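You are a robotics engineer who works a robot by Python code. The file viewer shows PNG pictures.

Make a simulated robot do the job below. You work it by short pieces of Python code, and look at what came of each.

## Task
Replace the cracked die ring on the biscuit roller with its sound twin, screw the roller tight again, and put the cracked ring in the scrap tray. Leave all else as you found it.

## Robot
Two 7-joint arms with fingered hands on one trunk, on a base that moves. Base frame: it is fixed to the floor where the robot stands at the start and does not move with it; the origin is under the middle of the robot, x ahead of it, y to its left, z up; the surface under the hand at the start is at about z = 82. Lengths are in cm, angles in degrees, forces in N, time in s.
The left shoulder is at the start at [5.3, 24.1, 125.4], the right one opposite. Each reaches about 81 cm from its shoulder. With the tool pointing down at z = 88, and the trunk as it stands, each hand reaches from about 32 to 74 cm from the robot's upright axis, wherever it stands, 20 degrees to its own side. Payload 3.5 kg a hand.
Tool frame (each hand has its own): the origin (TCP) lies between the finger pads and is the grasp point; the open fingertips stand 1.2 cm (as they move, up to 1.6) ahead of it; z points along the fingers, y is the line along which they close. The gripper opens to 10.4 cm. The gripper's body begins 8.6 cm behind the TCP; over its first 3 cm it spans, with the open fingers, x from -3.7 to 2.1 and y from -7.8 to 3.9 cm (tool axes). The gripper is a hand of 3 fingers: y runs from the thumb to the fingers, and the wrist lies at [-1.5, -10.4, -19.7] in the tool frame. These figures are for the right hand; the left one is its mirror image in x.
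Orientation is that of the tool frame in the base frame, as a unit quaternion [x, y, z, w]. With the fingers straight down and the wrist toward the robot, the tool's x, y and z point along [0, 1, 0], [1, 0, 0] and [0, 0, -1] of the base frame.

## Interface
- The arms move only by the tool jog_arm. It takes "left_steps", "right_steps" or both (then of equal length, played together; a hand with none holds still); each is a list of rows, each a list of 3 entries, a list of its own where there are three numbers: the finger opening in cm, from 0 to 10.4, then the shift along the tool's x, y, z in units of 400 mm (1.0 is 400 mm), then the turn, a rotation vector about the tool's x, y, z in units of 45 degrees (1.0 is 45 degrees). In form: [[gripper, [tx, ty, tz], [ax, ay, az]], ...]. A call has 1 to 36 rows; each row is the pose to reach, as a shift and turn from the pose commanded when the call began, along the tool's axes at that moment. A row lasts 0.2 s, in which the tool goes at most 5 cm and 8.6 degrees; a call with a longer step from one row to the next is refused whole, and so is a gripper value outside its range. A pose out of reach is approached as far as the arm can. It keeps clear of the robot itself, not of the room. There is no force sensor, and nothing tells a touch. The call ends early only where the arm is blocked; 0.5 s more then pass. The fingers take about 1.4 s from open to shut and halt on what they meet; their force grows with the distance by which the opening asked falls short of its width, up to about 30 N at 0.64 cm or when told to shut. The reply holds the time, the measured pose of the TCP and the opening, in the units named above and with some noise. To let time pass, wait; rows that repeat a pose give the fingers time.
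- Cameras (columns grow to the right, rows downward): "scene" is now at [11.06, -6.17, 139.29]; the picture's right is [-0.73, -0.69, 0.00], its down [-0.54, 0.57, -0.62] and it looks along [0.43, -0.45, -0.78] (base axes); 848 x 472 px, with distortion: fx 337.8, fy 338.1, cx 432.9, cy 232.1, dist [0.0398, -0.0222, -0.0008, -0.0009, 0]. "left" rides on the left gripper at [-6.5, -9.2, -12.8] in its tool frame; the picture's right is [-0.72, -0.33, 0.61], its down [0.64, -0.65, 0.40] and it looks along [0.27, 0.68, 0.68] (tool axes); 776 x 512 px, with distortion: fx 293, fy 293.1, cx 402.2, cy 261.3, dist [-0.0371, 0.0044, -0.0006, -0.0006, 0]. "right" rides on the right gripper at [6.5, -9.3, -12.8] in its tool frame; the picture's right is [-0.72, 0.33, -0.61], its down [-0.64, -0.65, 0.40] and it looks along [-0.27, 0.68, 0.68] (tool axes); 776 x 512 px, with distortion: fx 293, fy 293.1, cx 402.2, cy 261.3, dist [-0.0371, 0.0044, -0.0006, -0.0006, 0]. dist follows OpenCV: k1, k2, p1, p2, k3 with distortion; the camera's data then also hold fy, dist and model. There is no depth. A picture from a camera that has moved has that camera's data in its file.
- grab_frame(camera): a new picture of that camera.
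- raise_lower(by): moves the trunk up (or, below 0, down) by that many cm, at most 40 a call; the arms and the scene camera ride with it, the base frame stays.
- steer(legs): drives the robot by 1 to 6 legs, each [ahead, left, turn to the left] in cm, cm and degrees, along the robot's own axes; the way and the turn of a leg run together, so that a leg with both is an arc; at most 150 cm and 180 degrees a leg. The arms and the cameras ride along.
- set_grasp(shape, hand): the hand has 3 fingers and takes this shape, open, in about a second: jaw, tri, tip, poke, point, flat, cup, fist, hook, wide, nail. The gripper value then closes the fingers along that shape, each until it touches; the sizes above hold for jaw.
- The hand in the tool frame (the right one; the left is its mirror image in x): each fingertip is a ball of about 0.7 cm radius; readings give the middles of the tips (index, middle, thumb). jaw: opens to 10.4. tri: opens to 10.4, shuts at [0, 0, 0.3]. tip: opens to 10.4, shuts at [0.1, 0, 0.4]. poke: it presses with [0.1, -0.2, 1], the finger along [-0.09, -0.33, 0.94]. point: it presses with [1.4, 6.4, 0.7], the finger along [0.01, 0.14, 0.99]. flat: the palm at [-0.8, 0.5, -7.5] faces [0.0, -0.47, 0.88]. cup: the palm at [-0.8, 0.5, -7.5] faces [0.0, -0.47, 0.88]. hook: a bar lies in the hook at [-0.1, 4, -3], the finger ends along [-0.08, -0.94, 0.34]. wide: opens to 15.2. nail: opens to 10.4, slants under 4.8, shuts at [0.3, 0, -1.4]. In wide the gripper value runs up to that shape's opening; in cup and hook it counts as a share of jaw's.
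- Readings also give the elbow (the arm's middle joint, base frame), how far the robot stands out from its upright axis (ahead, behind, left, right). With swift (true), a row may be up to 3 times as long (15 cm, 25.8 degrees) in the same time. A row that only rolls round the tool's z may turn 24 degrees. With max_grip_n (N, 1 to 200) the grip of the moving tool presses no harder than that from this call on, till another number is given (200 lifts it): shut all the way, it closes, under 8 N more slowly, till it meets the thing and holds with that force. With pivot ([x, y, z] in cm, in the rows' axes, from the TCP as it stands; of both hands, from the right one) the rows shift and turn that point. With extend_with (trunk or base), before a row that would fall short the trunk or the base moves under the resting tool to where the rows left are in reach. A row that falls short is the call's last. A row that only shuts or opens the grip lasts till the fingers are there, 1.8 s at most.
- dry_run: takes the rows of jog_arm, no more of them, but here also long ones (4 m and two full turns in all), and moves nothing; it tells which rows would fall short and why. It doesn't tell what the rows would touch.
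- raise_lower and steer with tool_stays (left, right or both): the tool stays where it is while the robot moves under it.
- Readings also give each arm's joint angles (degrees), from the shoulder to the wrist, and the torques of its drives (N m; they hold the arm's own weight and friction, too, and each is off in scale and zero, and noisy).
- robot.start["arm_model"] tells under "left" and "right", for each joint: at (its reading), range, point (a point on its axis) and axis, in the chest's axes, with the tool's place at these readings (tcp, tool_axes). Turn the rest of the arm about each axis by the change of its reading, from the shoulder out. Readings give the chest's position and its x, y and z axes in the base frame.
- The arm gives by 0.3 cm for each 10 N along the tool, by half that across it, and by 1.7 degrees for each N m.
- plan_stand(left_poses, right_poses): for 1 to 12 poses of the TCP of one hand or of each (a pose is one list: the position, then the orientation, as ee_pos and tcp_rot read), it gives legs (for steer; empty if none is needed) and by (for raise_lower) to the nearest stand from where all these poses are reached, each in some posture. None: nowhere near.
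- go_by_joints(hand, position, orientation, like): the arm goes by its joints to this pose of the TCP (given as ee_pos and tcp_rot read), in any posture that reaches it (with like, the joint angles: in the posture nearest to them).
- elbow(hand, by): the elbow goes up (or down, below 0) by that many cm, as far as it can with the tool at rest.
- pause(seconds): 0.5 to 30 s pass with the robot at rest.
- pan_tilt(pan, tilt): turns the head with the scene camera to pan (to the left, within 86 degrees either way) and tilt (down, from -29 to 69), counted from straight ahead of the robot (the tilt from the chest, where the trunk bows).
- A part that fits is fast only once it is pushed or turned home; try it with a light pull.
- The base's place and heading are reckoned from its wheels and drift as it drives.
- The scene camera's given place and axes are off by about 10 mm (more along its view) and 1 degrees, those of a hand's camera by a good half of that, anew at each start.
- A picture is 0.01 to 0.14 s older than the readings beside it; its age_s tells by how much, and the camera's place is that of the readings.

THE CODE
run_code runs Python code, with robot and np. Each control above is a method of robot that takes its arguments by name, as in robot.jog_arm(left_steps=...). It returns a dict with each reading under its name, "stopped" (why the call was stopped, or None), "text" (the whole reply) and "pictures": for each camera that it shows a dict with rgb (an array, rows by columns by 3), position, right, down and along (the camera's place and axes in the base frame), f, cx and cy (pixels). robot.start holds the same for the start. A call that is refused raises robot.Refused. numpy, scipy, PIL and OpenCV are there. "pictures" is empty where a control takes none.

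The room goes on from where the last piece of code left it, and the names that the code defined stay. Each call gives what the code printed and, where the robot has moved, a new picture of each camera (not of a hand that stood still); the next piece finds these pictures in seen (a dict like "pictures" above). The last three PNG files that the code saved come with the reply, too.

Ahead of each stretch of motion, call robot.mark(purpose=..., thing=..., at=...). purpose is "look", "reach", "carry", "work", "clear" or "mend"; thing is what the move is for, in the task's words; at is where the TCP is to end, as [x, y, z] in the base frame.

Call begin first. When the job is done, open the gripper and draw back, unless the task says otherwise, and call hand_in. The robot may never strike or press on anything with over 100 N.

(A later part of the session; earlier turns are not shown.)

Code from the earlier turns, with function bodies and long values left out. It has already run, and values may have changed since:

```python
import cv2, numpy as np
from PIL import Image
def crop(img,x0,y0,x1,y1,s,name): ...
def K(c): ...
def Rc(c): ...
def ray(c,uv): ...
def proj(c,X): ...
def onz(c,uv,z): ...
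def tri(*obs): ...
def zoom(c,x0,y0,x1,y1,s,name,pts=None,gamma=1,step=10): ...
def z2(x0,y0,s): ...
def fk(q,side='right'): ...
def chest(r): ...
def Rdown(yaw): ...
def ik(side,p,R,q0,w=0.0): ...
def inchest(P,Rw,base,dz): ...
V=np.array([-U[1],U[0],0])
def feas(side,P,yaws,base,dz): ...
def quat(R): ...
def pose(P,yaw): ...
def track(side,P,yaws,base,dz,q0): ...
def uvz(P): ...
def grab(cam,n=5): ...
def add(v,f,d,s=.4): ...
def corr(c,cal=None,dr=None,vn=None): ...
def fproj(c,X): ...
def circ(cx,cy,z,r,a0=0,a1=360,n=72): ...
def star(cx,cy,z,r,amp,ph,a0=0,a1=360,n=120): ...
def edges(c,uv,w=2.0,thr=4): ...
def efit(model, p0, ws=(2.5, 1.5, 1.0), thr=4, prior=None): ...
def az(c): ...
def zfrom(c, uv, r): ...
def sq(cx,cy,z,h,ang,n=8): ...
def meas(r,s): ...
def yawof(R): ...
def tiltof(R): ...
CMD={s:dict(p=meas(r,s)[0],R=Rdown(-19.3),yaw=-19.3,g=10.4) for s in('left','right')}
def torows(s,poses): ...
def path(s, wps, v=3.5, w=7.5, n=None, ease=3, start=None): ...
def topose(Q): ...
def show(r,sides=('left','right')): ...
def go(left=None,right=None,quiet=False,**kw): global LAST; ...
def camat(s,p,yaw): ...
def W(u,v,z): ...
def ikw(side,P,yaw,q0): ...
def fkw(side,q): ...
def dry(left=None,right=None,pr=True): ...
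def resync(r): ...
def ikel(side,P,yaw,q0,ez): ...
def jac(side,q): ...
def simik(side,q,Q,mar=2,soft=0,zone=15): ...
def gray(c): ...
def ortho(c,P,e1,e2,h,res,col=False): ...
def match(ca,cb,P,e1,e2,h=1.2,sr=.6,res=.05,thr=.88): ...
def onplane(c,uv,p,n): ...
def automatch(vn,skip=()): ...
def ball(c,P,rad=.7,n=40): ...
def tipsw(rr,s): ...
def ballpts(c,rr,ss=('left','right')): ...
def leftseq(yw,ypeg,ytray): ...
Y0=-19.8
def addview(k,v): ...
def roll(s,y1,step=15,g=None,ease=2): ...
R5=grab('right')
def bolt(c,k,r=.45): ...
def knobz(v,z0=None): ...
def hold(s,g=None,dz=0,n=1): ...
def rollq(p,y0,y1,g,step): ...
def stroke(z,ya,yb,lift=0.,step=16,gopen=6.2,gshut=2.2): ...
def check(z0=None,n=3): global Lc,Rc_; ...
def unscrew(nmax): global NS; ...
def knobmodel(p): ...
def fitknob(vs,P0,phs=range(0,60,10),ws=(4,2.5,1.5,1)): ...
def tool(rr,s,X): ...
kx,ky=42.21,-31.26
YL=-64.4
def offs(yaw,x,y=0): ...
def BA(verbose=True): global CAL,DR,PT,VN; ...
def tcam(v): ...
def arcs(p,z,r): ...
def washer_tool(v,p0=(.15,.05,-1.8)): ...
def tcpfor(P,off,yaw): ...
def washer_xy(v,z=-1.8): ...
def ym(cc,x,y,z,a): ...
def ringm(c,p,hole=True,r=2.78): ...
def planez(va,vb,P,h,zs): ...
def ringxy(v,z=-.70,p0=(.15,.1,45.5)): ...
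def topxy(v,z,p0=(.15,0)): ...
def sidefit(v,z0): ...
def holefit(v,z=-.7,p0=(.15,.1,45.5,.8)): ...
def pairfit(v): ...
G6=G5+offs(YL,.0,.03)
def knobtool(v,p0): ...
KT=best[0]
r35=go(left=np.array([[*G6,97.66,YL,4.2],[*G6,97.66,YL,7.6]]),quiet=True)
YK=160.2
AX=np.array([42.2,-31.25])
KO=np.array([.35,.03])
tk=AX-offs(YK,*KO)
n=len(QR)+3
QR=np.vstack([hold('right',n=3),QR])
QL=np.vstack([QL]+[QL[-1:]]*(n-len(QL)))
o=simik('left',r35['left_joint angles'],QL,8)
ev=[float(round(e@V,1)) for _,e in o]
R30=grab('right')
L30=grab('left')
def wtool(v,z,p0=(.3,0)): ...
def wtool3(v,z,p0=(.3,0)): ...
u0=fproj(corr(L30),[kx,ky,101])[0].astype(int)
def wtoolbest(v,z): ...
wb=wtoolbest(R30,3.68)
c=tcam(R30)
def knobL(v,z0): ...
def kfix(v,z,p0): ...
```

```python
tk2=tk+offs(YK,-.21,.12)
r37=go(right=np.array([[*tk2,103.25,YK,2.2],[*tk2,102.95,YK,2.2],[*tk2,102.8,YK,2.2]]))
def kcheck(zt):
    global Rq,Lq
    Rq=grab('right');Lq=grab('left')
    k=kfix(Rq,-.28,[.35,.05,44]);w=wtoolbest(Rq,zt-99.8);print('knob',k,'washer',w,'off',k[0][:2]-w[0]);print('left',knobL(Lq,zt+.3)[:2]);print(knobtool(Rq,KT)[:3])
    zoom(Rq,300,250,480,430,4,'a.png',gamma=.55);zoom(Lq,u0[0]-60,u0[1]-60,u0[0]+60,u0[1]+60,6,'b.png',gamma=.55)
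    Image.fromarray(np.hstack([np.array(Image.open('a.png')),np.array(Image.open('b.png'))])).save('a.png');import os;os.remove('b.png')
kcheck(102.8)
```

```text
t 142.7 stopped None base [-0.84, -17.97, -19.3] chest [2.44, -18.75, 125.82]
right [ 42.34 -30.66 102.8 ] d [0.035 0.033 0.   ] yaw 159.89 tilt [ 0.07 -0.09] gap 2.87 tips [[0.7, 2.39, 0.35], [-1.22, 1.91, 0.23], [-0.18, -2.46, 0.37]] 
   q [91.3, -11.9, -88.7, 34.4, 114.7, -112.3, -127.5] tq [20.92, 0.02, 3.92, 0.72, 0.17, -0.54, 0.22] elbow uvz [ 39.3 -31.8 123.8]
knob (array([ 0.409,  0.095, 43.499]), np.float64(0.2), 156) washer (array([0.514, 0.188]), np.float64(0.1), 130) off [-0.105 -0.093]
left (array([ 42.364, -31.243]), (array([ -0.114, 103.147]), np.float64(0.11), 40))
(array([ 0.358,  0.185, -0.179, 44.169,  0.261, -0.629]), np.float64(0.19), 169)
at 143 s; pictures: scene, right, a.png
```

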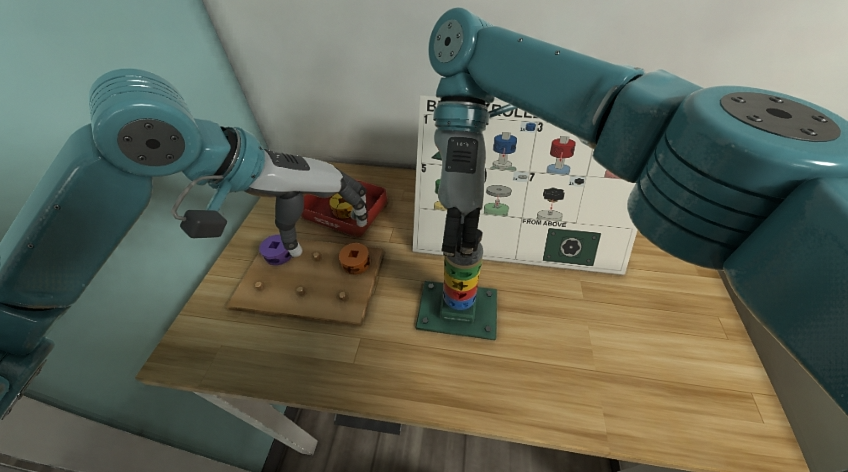

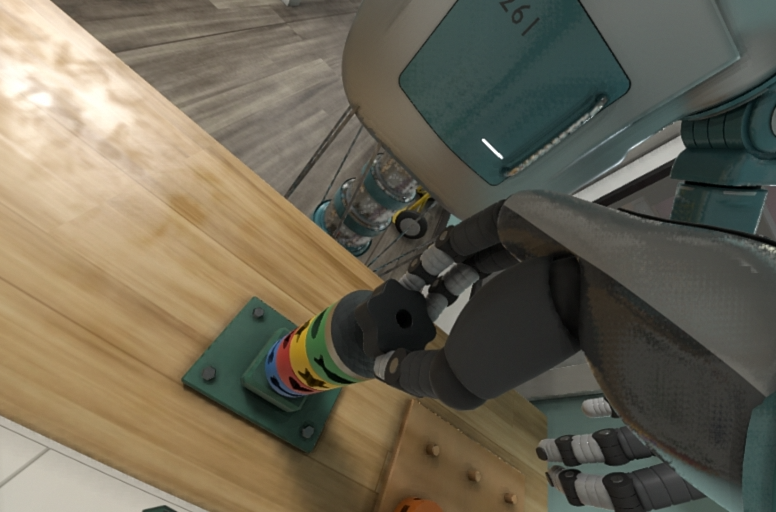

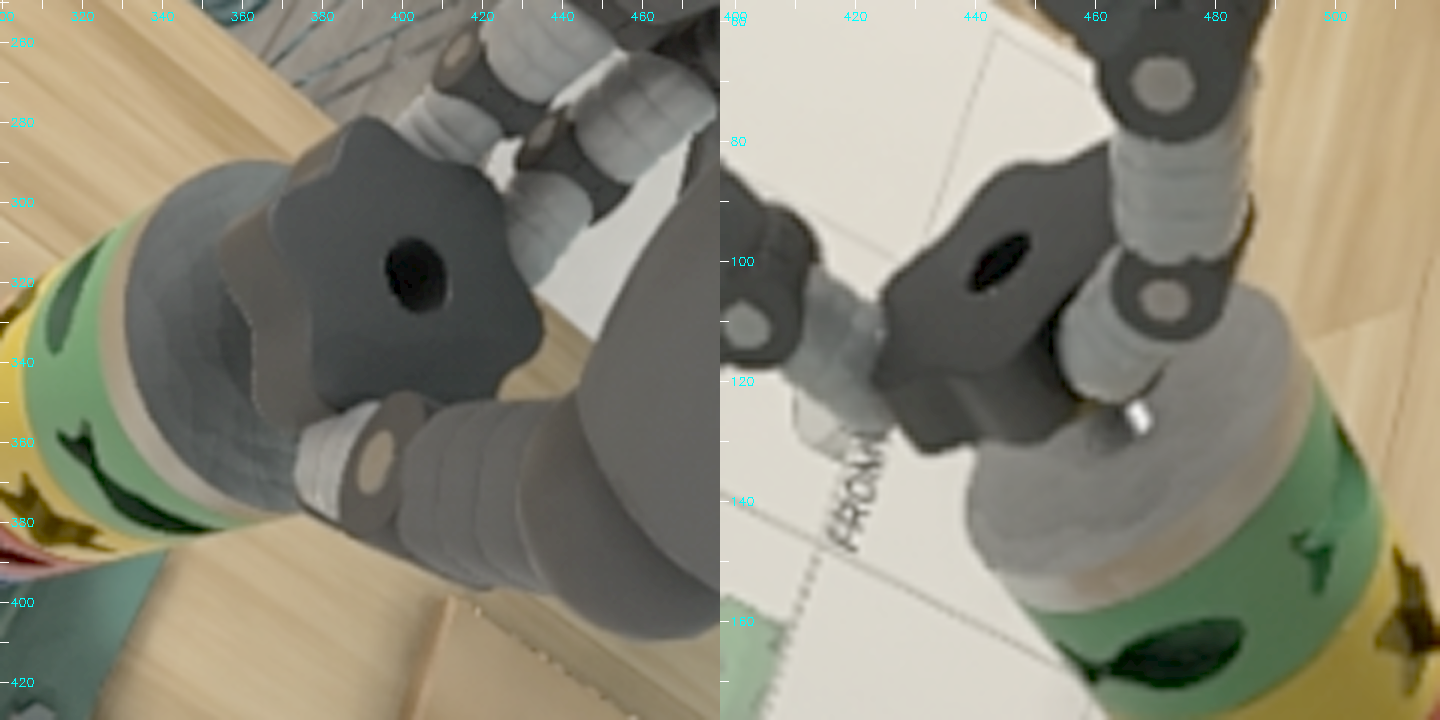

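```python
tk3=tk2+offs(YK,.08,.07)
r38=go(right=np.array([[*tk3,z,YK,2.2] for z in(102.72,102.55,102.38,102.22,102.1)]))
kcheck(102.15)
```

```text
t 144.0 stopped None base [-0.84, -17.97, -19.3] chest [2.46, -18.72, 125.74]
right [ 42.09 -30.91 102.04] d [-0.122 -0.166 -0.06 ] yaw 159.96 tilt [ 0.07 -0.09] gap 2.87 tips [[0.7, 2.39, 0.35], [-1.22, 1.91, 0.23], [-0.18, -2.46, 0.37]] 
   q [90.6, -11.3, -88.7, 35.6, 114.2, -111.6, -127.3] tq [17.91, 0.46, 2.87, 0.17, -0.17, -0.93, 0.22] elbow uvz [ 39.5 -32.2 123.3]
knob (array([ 0.399,  0.106, 44.261]), np.float64(0.17), 150) washer (array([0.454, 0.043]), np.float64(0.11), 130) off [-0.055  0.063]
left (array([ 42.358, -31.241]), (array([  0.043, 102.538]), np.float64(0.07), 39))
(array([ 0.33 ,  0.181, -0.201, 44.374, -0.08 ,  0.849]), np.float64(0.17), 169)
at 144 s; pictures: scene, right, a.png
```

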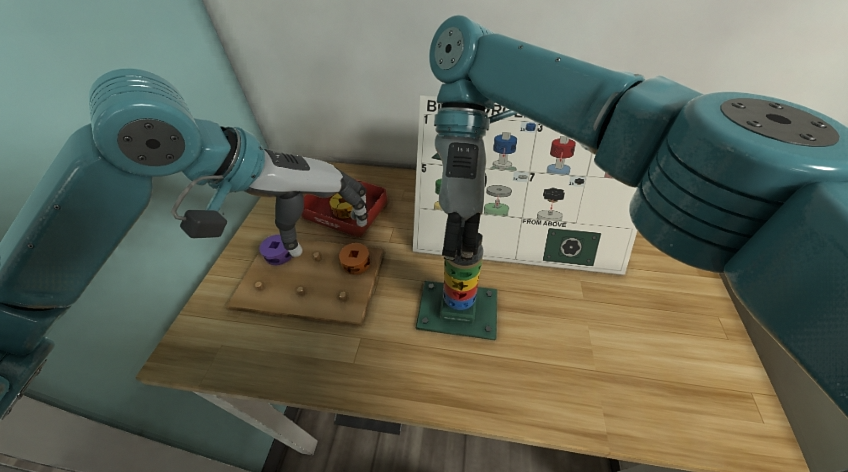

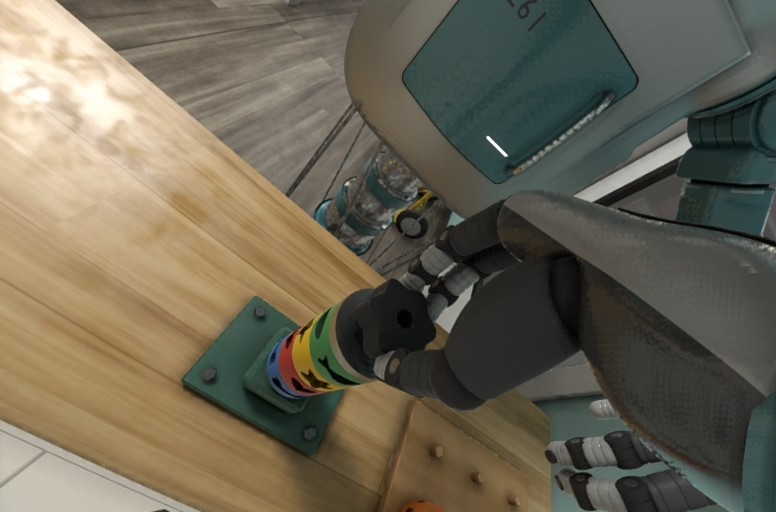

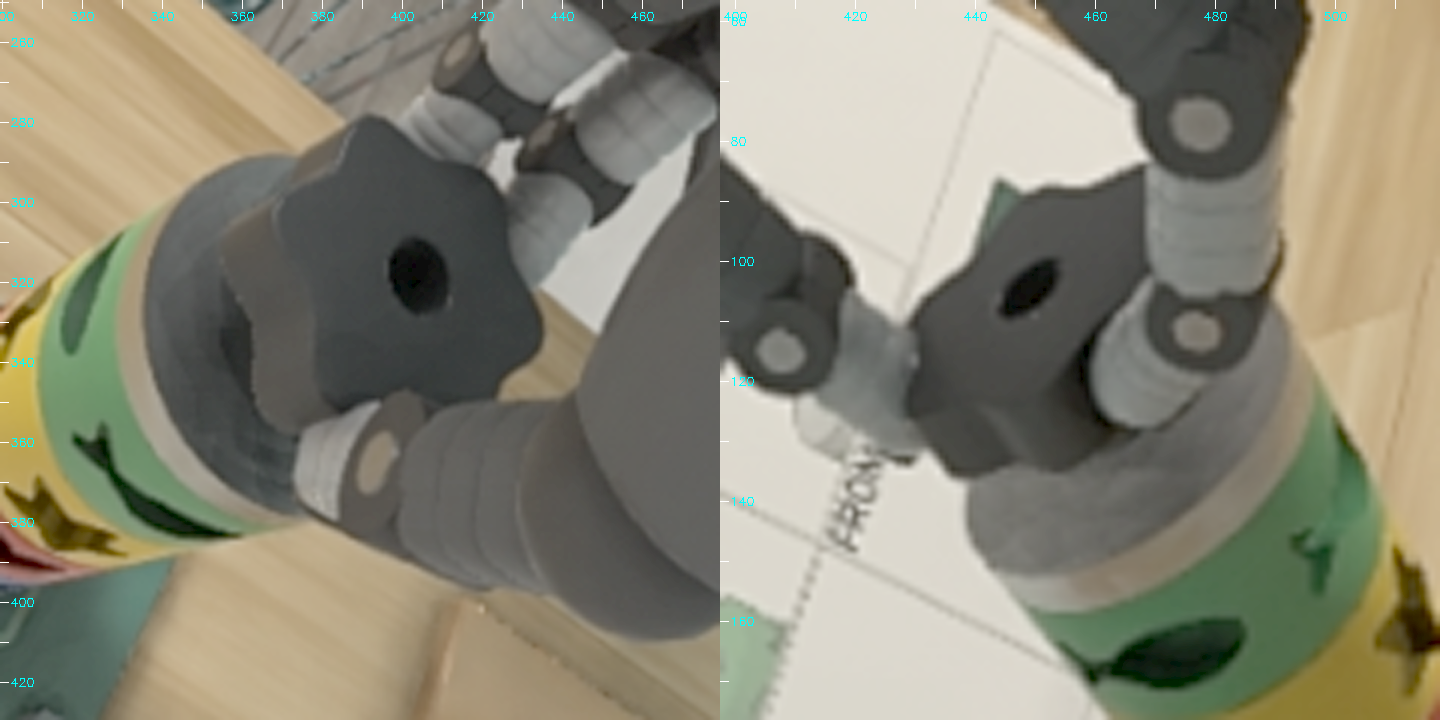

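```python
KO=np.array([.42,.07]);AXc=tk3+offs(YK,*KO);print(AXc)
Qy=path('right',[[*tk3,102.0,Y0,2.2]],w=8.3,ease=2)
Q=np.array([[*(AXc-offs(q[3],*KO)),q[2],q[3],2.2] for q in Qy])
if dry(right=Q):
    robot.mark(purpose="work",thing="star knob: screw on",at=Q[-1,:3].tolist())
    r39=go(right=Q)
    kcheck(102.05)
```

```text
[ 42.004 -31.116]
every row is in reach
t 149.1 stopped None base [-0.84, -17.98, -19.3] chest [2.37, -18.77, 125.86]
right [ 41.92 -31.66 102.12] d [ 0.124 -0.173  0.12 ] yaw -20.20 tilt [ 0.38 -0.15] gap 2.86 tips [[0.66, 2.44, 0.36], [-1.16, 2.04, 0.27], [0.04, -2.46, 0.24]] 
   q [97.0, 13.0, -99.3, 111.2, 51.6, -88.5, 102.6] tq [14.48, -0.83, 5.47, 1.84, 0.33, 0.37, 0.23] elbow uvz [ 40.4 -44.9 126.2]
knob (array([ 0.486,  0.206, 45.838]), np.float64(0.2), 157) washer (array([0.558, 0.106]), np.float64(0.1), 129) off [-0.072  0.1  ]
left (array([ 42.368, -31.232]), (array([  0.039, 102.459]), np.float64(0.11), 40))
(array([ 0.67 , -0.119, -0.704, 45.432,  2.623,  0.537]), np.float64(0.23), 150)
at 149 s; pictures: scene, right, a.png
```

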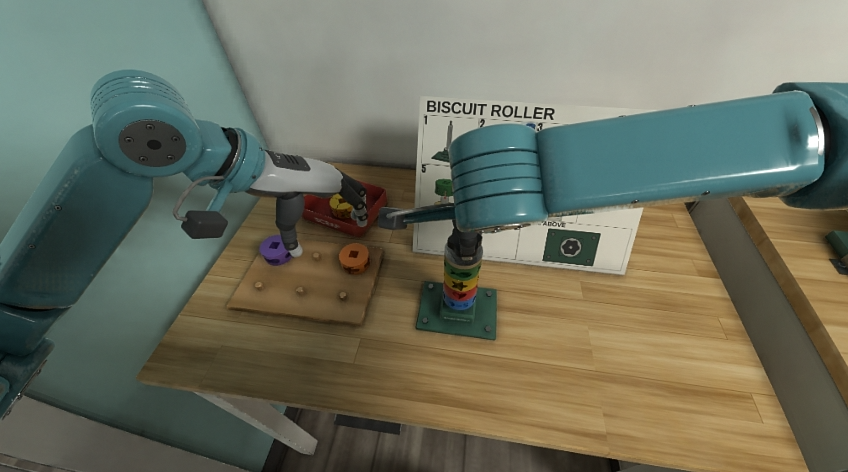

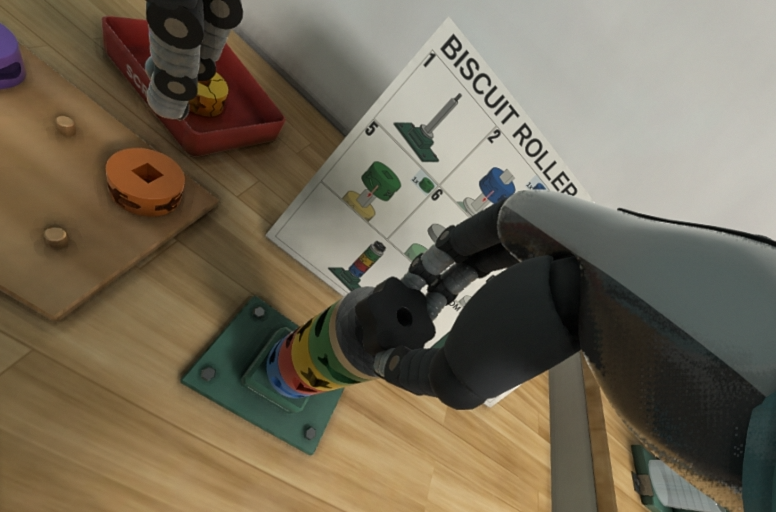

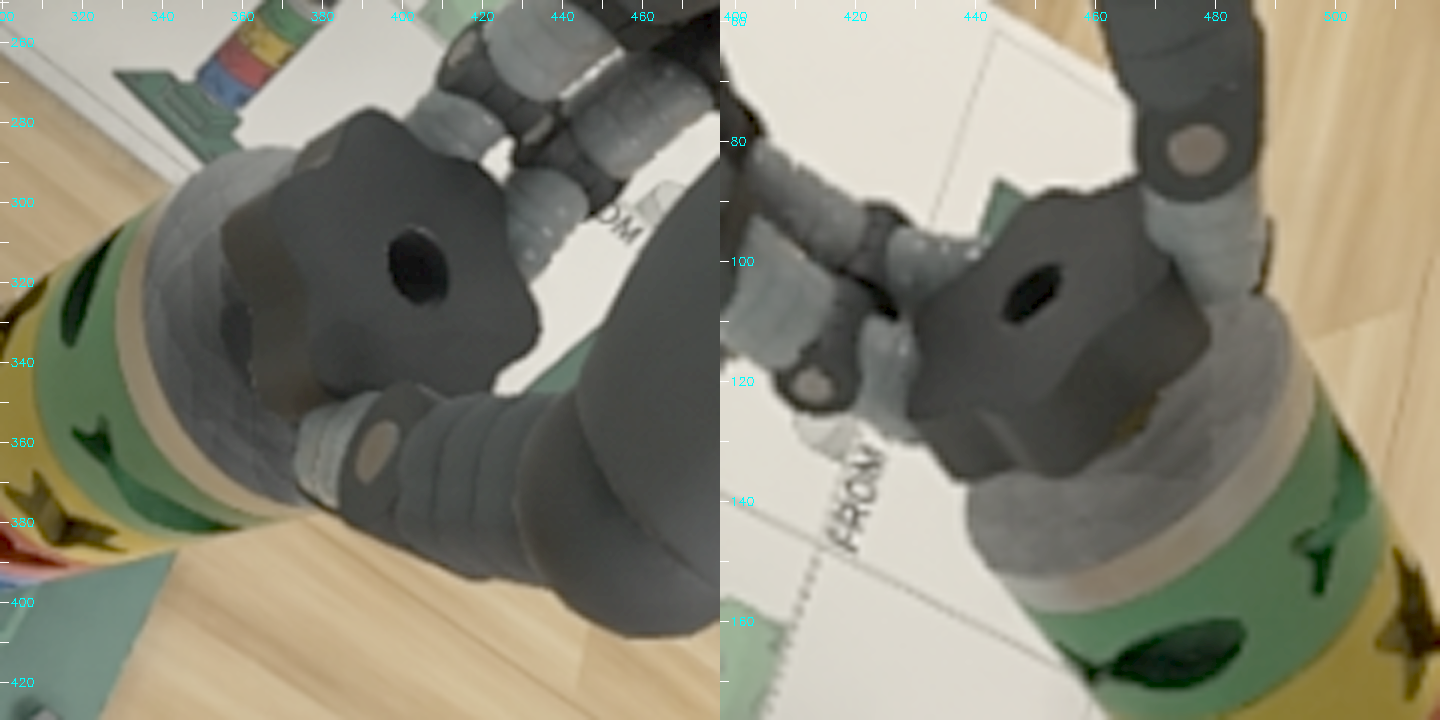

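```python
KO=np.array([.45,.07]);ZS=[102.538,102.459];NT=1
def kp(yaw,z,g): return [*(AXc-offs(yaw,*KO)),z,yaw,g]
def arcq(y0,y1,z0,z1,g,step,ease=2):
    Qy=path('right',[[0,0,z1,y1,g]],w=step,ease=ease,start=[0,0,z0,y0,g]);return np.array([kp(q[3],q[2],g) for q in Qy])
FAST=True
def regrip(ya,z,gshut=2.2):
    c=CMD['right'];p=np.array([*AXc,z])
    Q=[[*c['p'],c['yaw'],6.4],[*p,c['yaw']+6,6.4]]+list(rollq(p,c['yaw']+6,ya-5,6.4,20))+[kp(ya,z,6.4),kp(ya,z,gshut)]
    return np.array(Q)
def screw(yb=Y0,ya=YK):
    global NT,FAST
    z=102.0-.075*(NT-1)
    robot.mark(purpose="work",thing="star knob: screw on",at=kp(yb,z-.075,0)[:3])
    A=regrip(ya,z);rr=None
    if FAST:
        try: rr=go(right=np.vstack([A,arcq(ya,yb,z,z-.075,2.2,14)]),quiet=True)
        except robot.Refused as e: print(e);FAST=False
    if rr is None:
        go(right=A,quiet=True);rr=go(right=arcq(ya,yb,z,z-.075,2.2,8.4),quiet=True)
    NT+=1
    L=grab('left',3);k=knobL(L,ZS[-1]-.07);ZS.append(k[1][0][1])
    Rq=grab('right',2);kf=kfix(Rq,-.3,[.45,.1,45]);p,R=meas(rr,'right')
    print(NT,'z %.3f d %.3f'%(ZS[-1],ZS[-1]-ZS[-2]),'inhand',kf[0],'yaw %.1f'%yawof(R),tiltof(R),rr['right_finger_gap'],rr['right_joint angles'],rr['right_joint torques'])
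    return rr
rr=screw();kcheck(101.95)
```

```text
2 z 102.378 d -0.081 inhand [ 0.534  0.317 46.182] yaw -20.0 [ 0.319 -0.056] 3.0 [103.8, 11.9, -105.5, 111.5, 55.8, -82.8, 106.5] [15.92, -0.71, 6.31, 0.54, -0.08, 1.19, 0.35]
knob (array([ 0.513,  0.328, 45.968]), np.float64(0.21), 134) washer (array([0.634, 0.179]), np.float64(0.1), 129) off [-0.121  0.148]
left (array([ 42.255, -31.258]), (array([  0.048, 102.376]), np.float64(0.11), 37))
(array([ 0.7  , -0.382, -1.017, 50.044,  1.102,  0.156]), np.float64(0.31), 83)
at 157 s; pictures: scene, a.png
```

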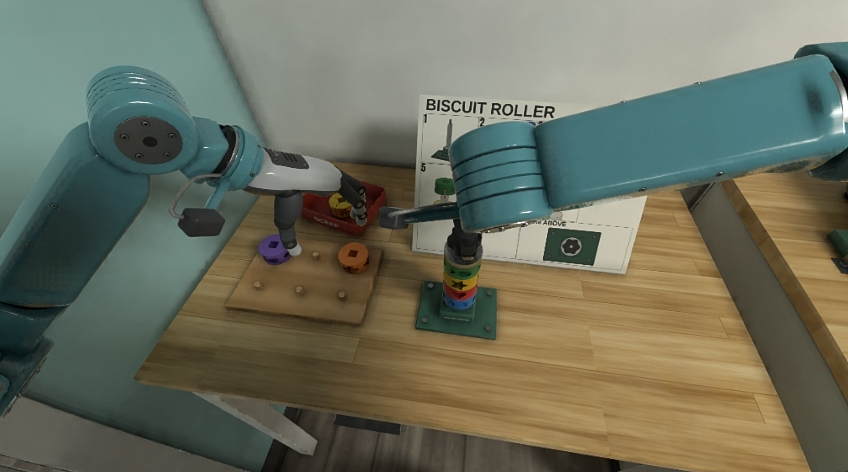

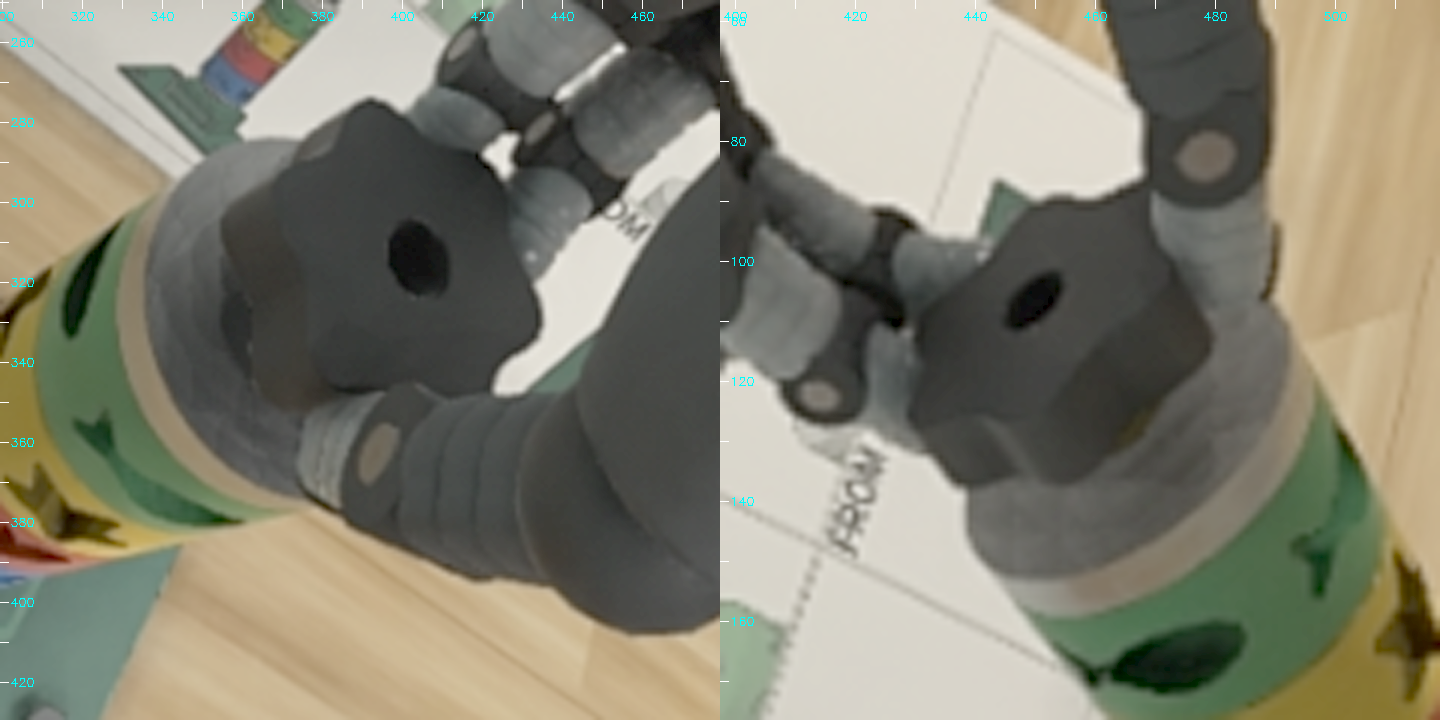

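```python
def screw(yb=Y0,ya=YK,step=14):
    global NT
    z=102.08-.075*(NT-1)
    robot.mark(purpose="work",thing="star knob: screw on",at=kp(yb,z-.075,0)[:3])
    rr=go(right=np.vstack([regrip(ya,z),arcq(ya,yb,z,z-.075*(ya-yb)/180,2.2,step)]),quiet=True)
    NT+=1
    L=grab('left',3);k=knobL(L,ZS[-1]-.07);ZS.append(k[1][0][1])
    Rq=grab('right',2);kf=kfix(Rq,-.33,[.5,.15,45]);p,R=meas(rr,'right')
    print(NT,'z %.3f d %.3f'%(ZS[-1],ZS[-1]-ZS[-2]),'inhand',kf[0],'yaw %.1f'%yawof(R),tiltof(R),rr['right_finger_gap'],rr['right_joint angles'],rr['right_joint torques'],uvz(rr['right_elbow']))
    return rr
for i in range(5):
    rr=screw()
    if rr['stopped'] or not(-.11<ZS[-1]-ZS[-2]<-.04) or rr['right_joint angles'][2]<-122: break
kcheck(CMD['right']['p'][2])
```

```text
3 z 102.311 d -0.067 inhand [ 0.486  0.313 48.731] yaw -20.1 [ 0.385 -0.15 ] 2.99 [103.1, 11.9, -105.6, 111.5, 55.1, -82.8, 106.7] [15.76, 0.18, 5.27, 0.48, 0.17, 0.03, 0.22] [ 40.4 -44.4 128.8]
4 z 102.229 d -0.082 inhand [ 0.6    0.232 50.326] yaw -20.1 [ 0.131 -0.188] 2.99 [102.9, 11.9, -105.1, 111.4, 55.3, -83.3, 106.3] [15.76, -1.01, 6.75, 0.92, -0.28, 1.13, 0.35] [ 40.7 -44.4 128.8]
5 z 102.171 d -0.059 inhand [ 0.602  0.241 46.804] yaw -20.0 [ 0.066 -0.094] 2.73 [101.9, 12.2, -105.0, 111.3, 54.4, -83.2, 106.1] [16.82, -1.75, 7.68, 2.0, -0.01, 1.34, 0.35] [ 40.4 -44.4 128.5]
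6 z 102.088 d -0.082 inhand [ 0.7    0.265 59.986] yaw -20.2 [0.254 0.037] 2.83 [105.7, 11.4, -108.5, 111.7, 56.4, -80.0, 108.5] [16.82, -1.01, 8.45, 0.89, -0.22, 1.08, 0.36] [ 40.4 -44.4 130. ]
7 z 102.021 d -0.067 inhand [ 0.542  0.19  55.072] yaw -20.2 [ 0.197 -0.282] 2.9 [102.6, 11.8, -105.4, 111.2, 54.7, -83.2, 106.5] [15.45, -0.74, 6.6, 1.01, 0.0, 1.08, 0.33] [ 40.4 -44.  129. ]
knob (array([ 0.507,  0.23 , 55.244]), np.float64(0.2), 142) washer (array([0.592, 0.123]), np.float64(0.1), 128) off [-0.085  0.107]
left (array([ 42.269, -31.485]), (array([  0.006, 102.019]), np.float64(0.08), 40))
(array([ 0.642, -0.036, -0.613, 51.383,  2.272,  2.314]), np.float64(0.3), 125)
at 200 s; pictures: scene, right, a.png
```

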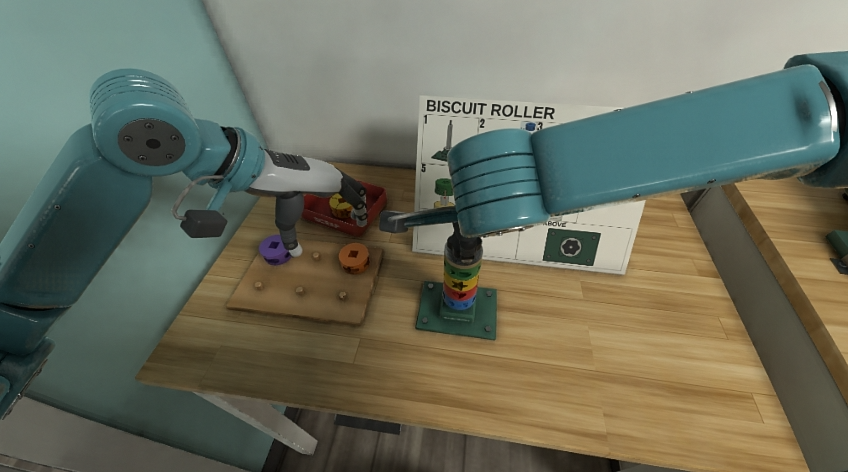

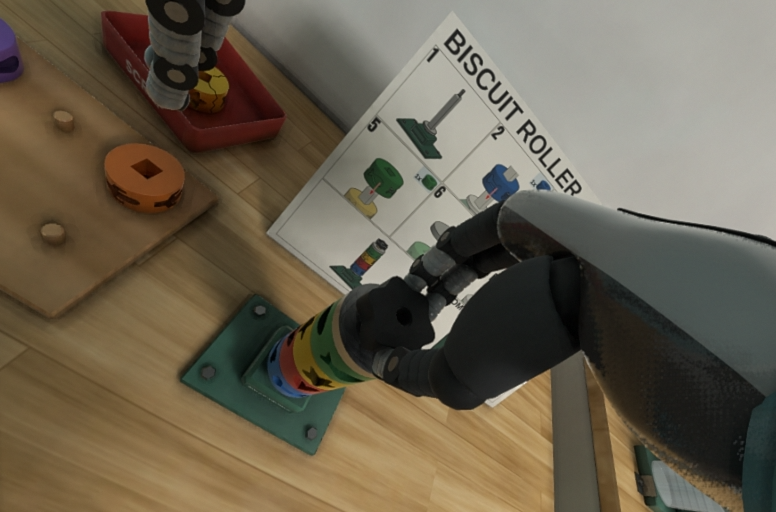

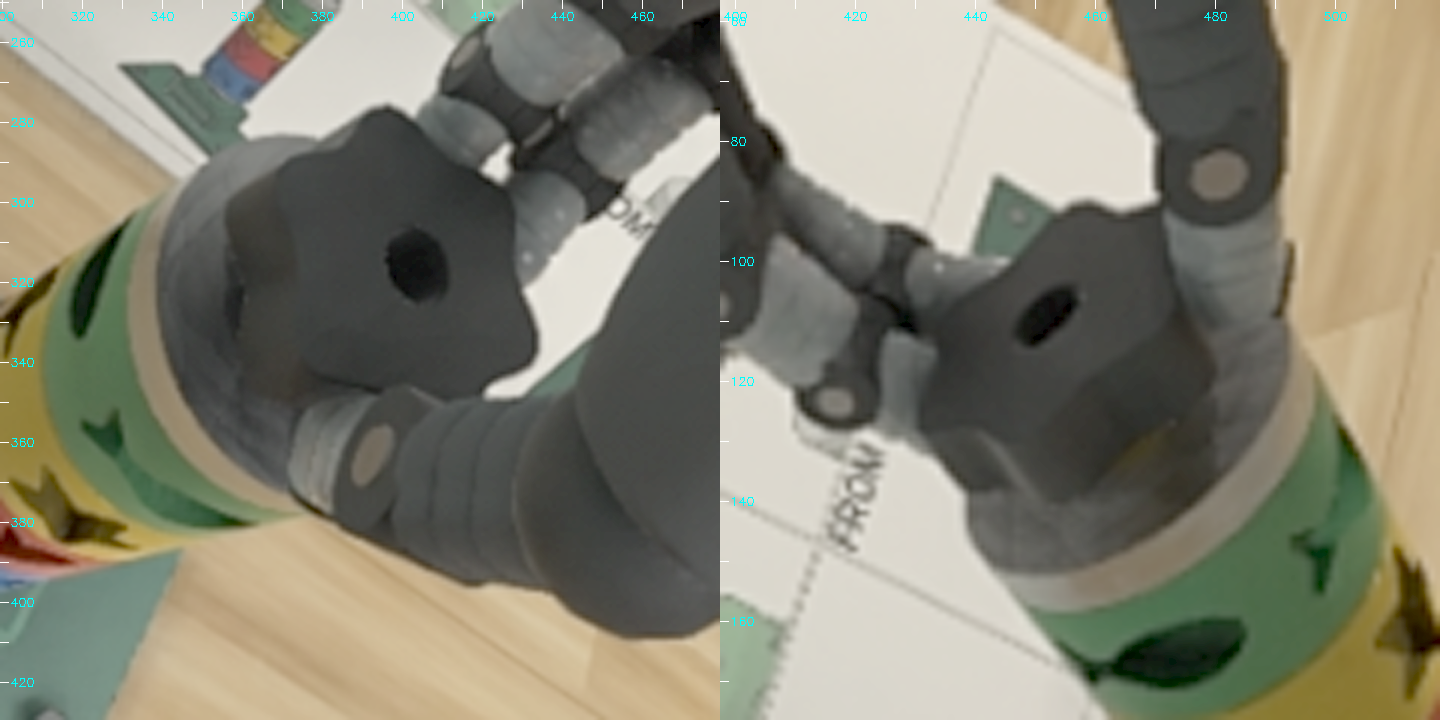

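```python
def tstate(rr):
    Rq=grab('right',3);L=grab('left',3)
    kf=min((kfix(Rq,-.35,[.5,.15,ph]) for ph in range(0,60,10)),key=lambda r:(r[1]+.02)/r[2]);p,R=meas(rr,'right')
    print('cmd yaw %.1f meas %.1f'%(CMD['right']['yaw'],yawof(R)),'inhand',kf[0],'lobe az %.1f'%((yawof(R)+90-kf[0][2])%60),'z %.3f'%knobL(L,101.97)[1][0][1],tiltof(R),rr['right_finger_gap'],rr['right_fingertips'],rr['right_joint torques'])
    zoom(Rq,330,260,460,390,5,'a.png',gamma=.5)
rr=screw(yb=40.2,step=12);tstate(rr)
```

```text
8 z 101.945 d -0.076 inhand [ 0.489  0.183 51.874] yaw 40.1 [-0.056  0.152] 2.94 [104.6, 25.2, -109.2, 106.6, 75.1, -39.3, 31.2] [16.82, -0.11, 6.59, 2.91, 0.57, 0.82, 0.35] [ 38.9 -51.3 129.5]
cmd yaw 40.2 meas 40.1 inhand [ 0.501  0.165 51.75 ] lobe az 18.3 z 101.947 [-0.056  0.152] 2.94 [[0.59, 2.51, 0.35], [-1.14, 2.0, 0.35], [-0.11, -2.38, 0.28]] [16.82, -0.11, 6.59, 2.91, 0.57, 0.82, 0.35]
at 208 s; pictures: scene, right, a.png
```

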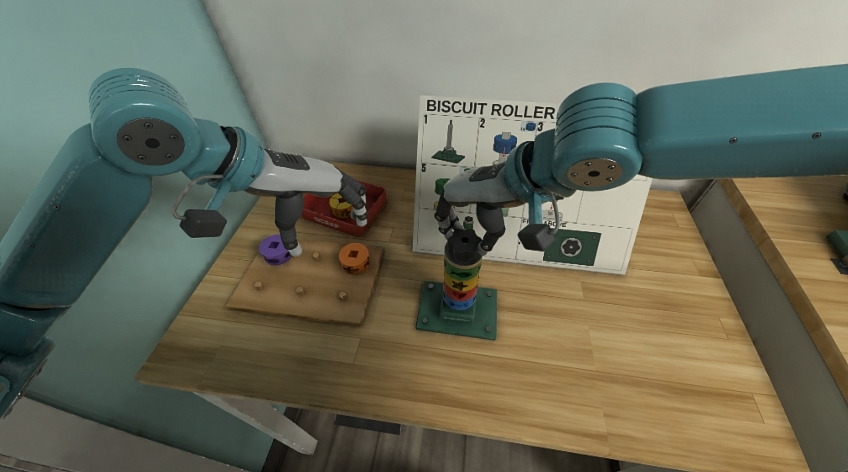

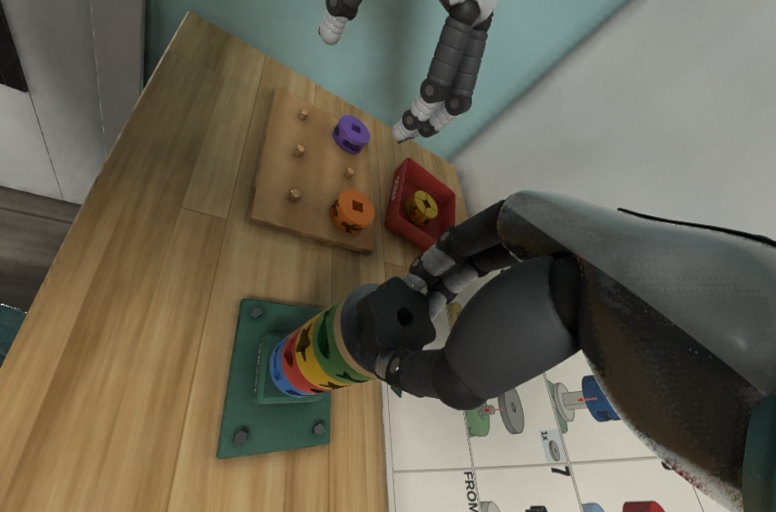

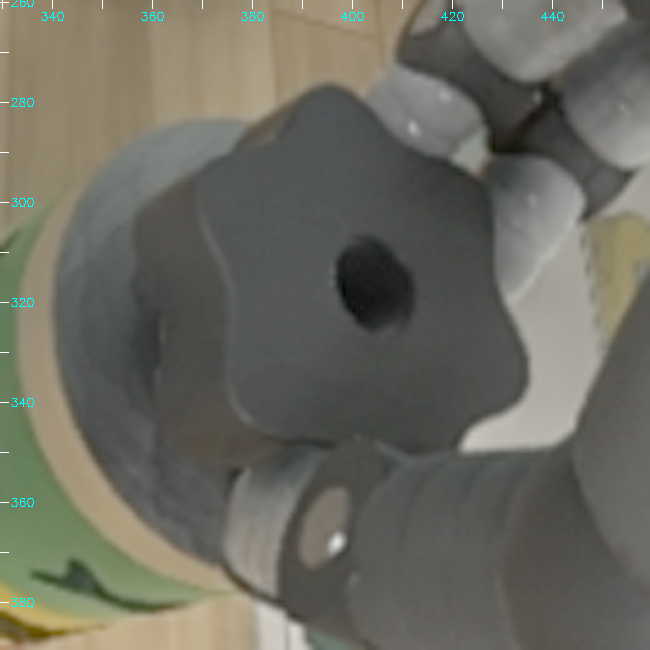

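```python
def turn(d,step=6):
    c=CMD['right'];z=c['p'][2];y=c['yaw']
    robot.mark(purpose="work",thing="star knob: tighten",at=kp(y-d,z,0)[:3])
    rr=go(right=arcq(y,y-d,z,z-.15*d/360,1.5,step),quiet=True);tstate(rr);return rr
rr=turn(30)
```

```text
cmd yaw 10.2 meas 10.0 inhand [ 0.559  0.201 52.189] lobe az 47.8 z 101.925 [0.295 0.351] 2.94 [[0.64, 2.48, 0.46], [-1.14, 2.0, 0.35], [-0.07, -2.36, 0.3]] [15.02, -1.0, 6.53, 3.35, 0.39, 1.6, 0.37]
at 210 s; pictures: scene, right, a.png
```

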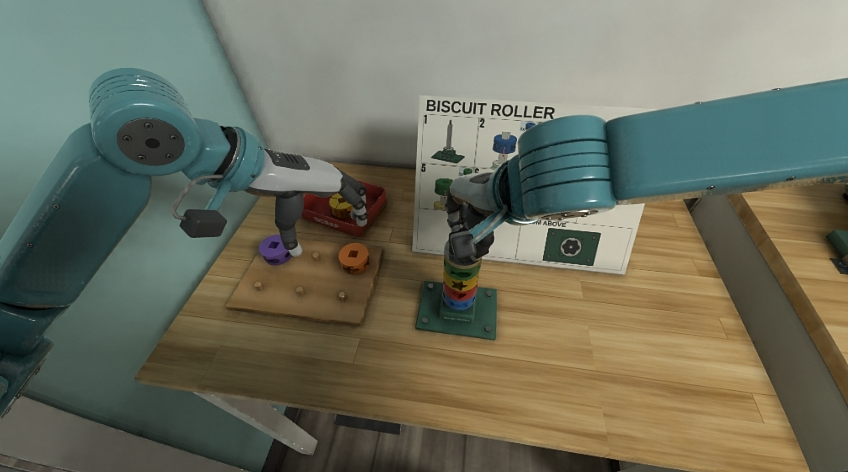

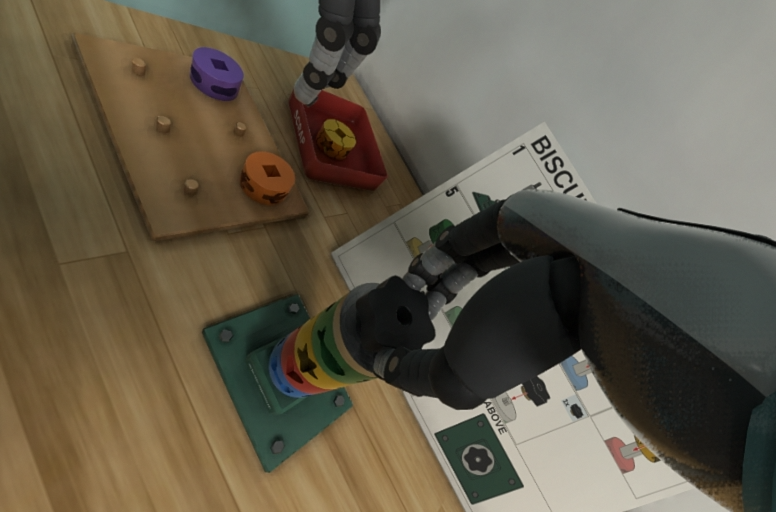

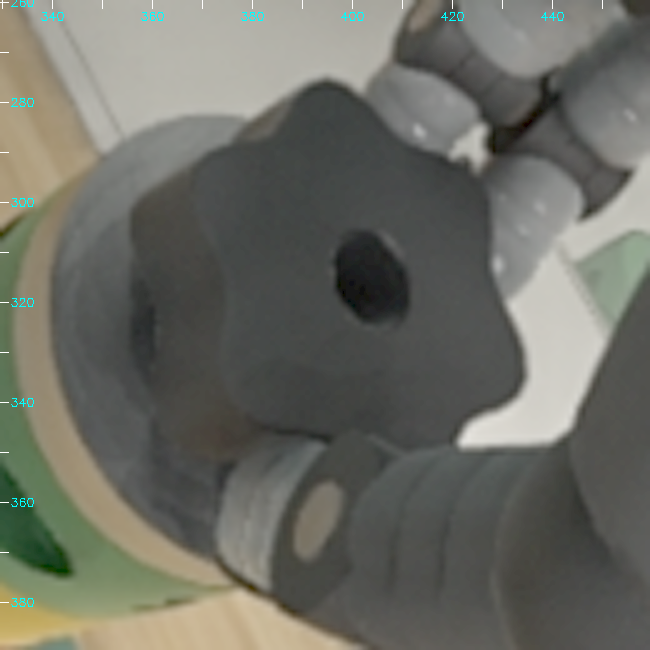

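```python
c=CMD['right'];dry(right=arcq(c['yaw'],c['yaw']-75,c['p'][2],c['p'][2],1.5,8))
rr=turn(35)
```

```text
every row is in reach
cmd yaw -24.8 meas -24.9 inhand [ 0.59   0.223 -8.308] lobe az 13.4 z 101.981 [ 0.123 -0.193] 2.91 [[0.64, 2.48, 0.46], [-1.14, 2.0, 0.35], [-0.02, -2.49, 0.2]] [15.59, -0.72, 7.35, 0.98, -0.1, 1.09, 0.34]
at 211 s; pictures: scene, right, a.png
```

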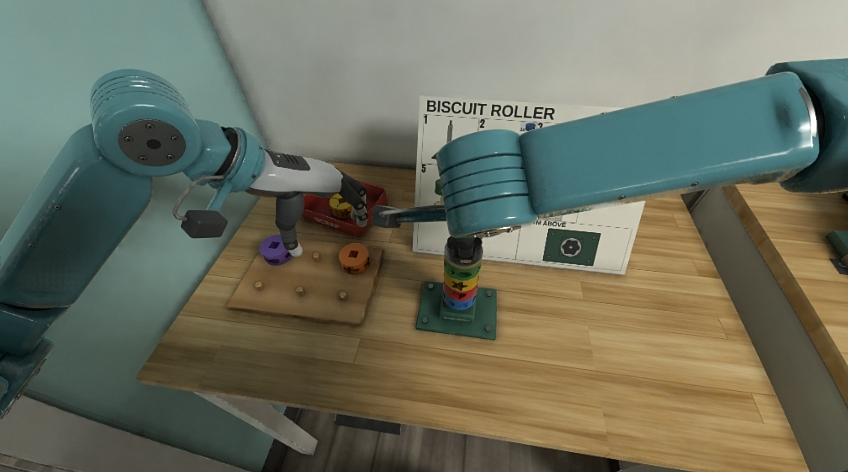

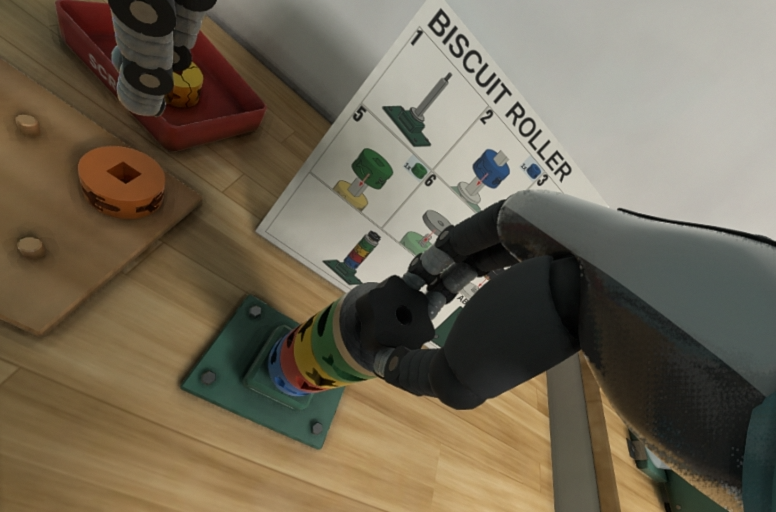

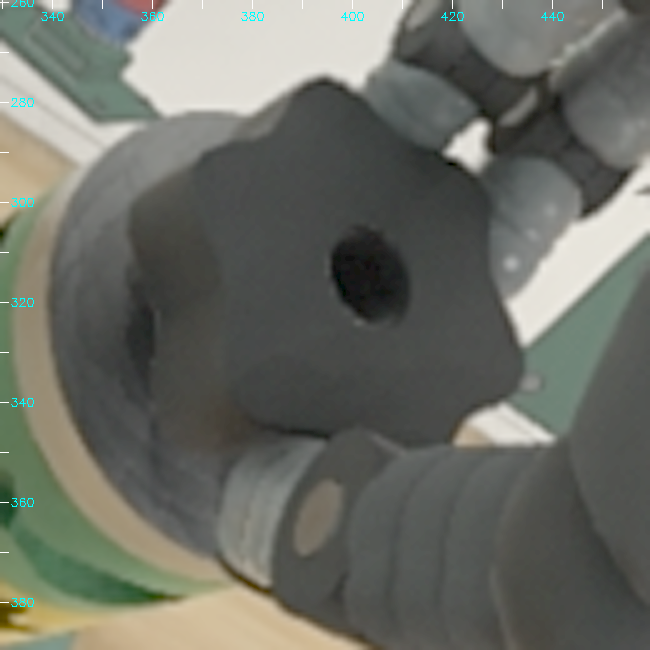

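```python
z=CMD['right']['p'][2]+.05
robot.mark(purpose="work",thing="star knob: tighten",at=kp(65.2,z,0)[:3])
rr=go(right=np.vstack([regrip(95.2,z,1.5),arcq(95.2,65.2,z,z-.01,1.5,6)]),quiet=True);tstate(rr)
```

```text
cmd yaw 65.2 meas 65.4 inhand [ 0.194  0.24  45.755] lobe az 49.6 z 101.957 [0.136 0.088] 3.08 [[0.72, 2.44, 0.39], [-1.05, 2.28, 0.32], [-0.22, -2.41, 0.28]] [19.31, 0.78, 6.96, 0.02, 0.2, 0.73, 0.37]
at 218 s; pictures: scene, right, a.png
```

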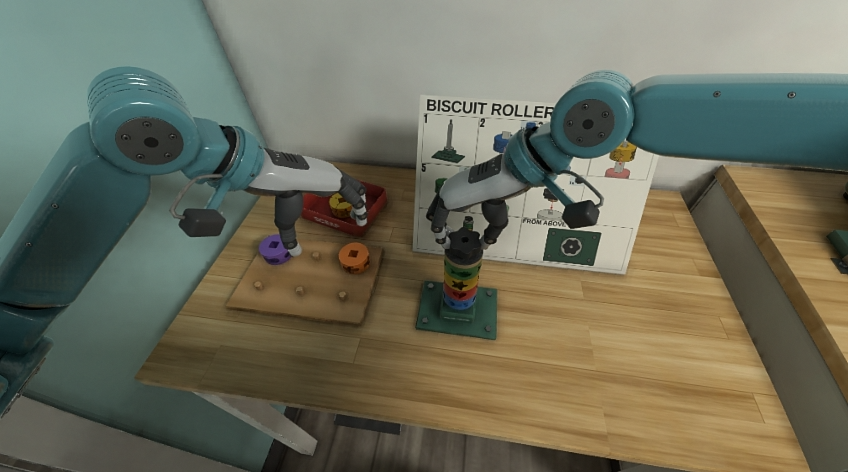

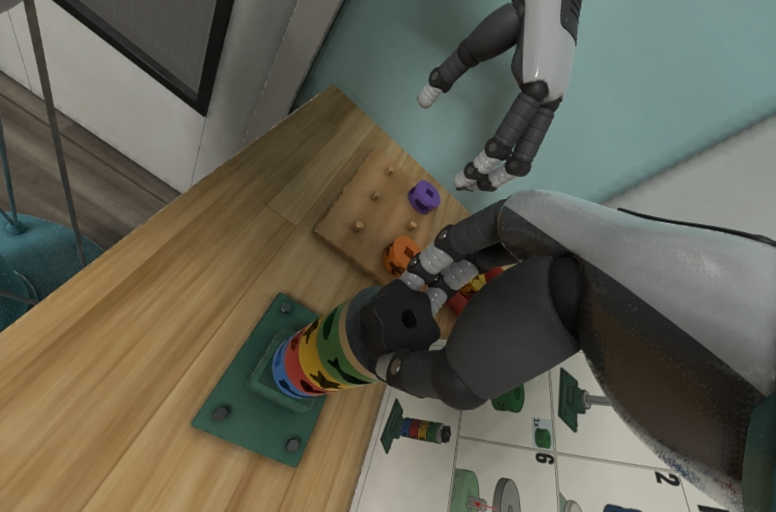

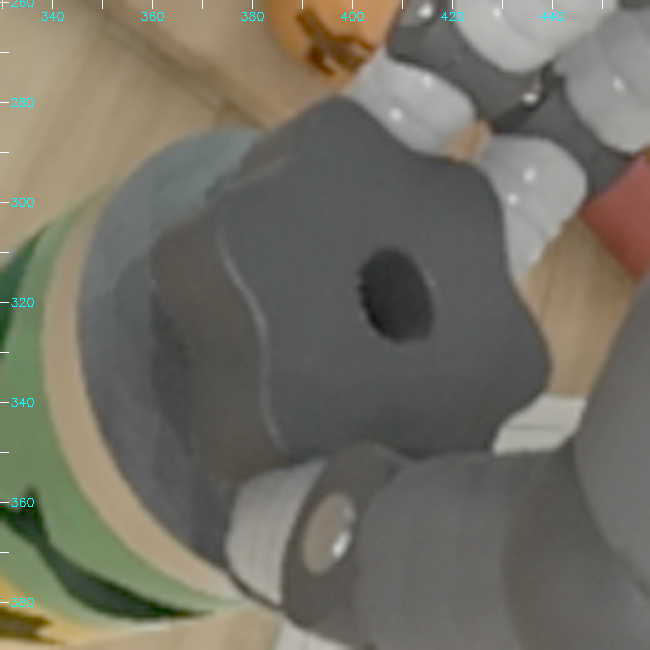

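```python
rr=turn(25,5)
```

```text
cmd yaw 40.2 meas 40.4 inhand [ 0.211  0.258 47.526] lobe az 22.8 z 101.964 [0.152 0.056] 3.02 [[0.73, 2.49, 0.44], [-1.16, 2.32, 0.35], [-0.05, -2.45, 0.28]] [16.88, 0.4, 6.42, 0.4, 0.05, 0.28, 0.44]
at 219 s; pictures: scene, right, a.png
```

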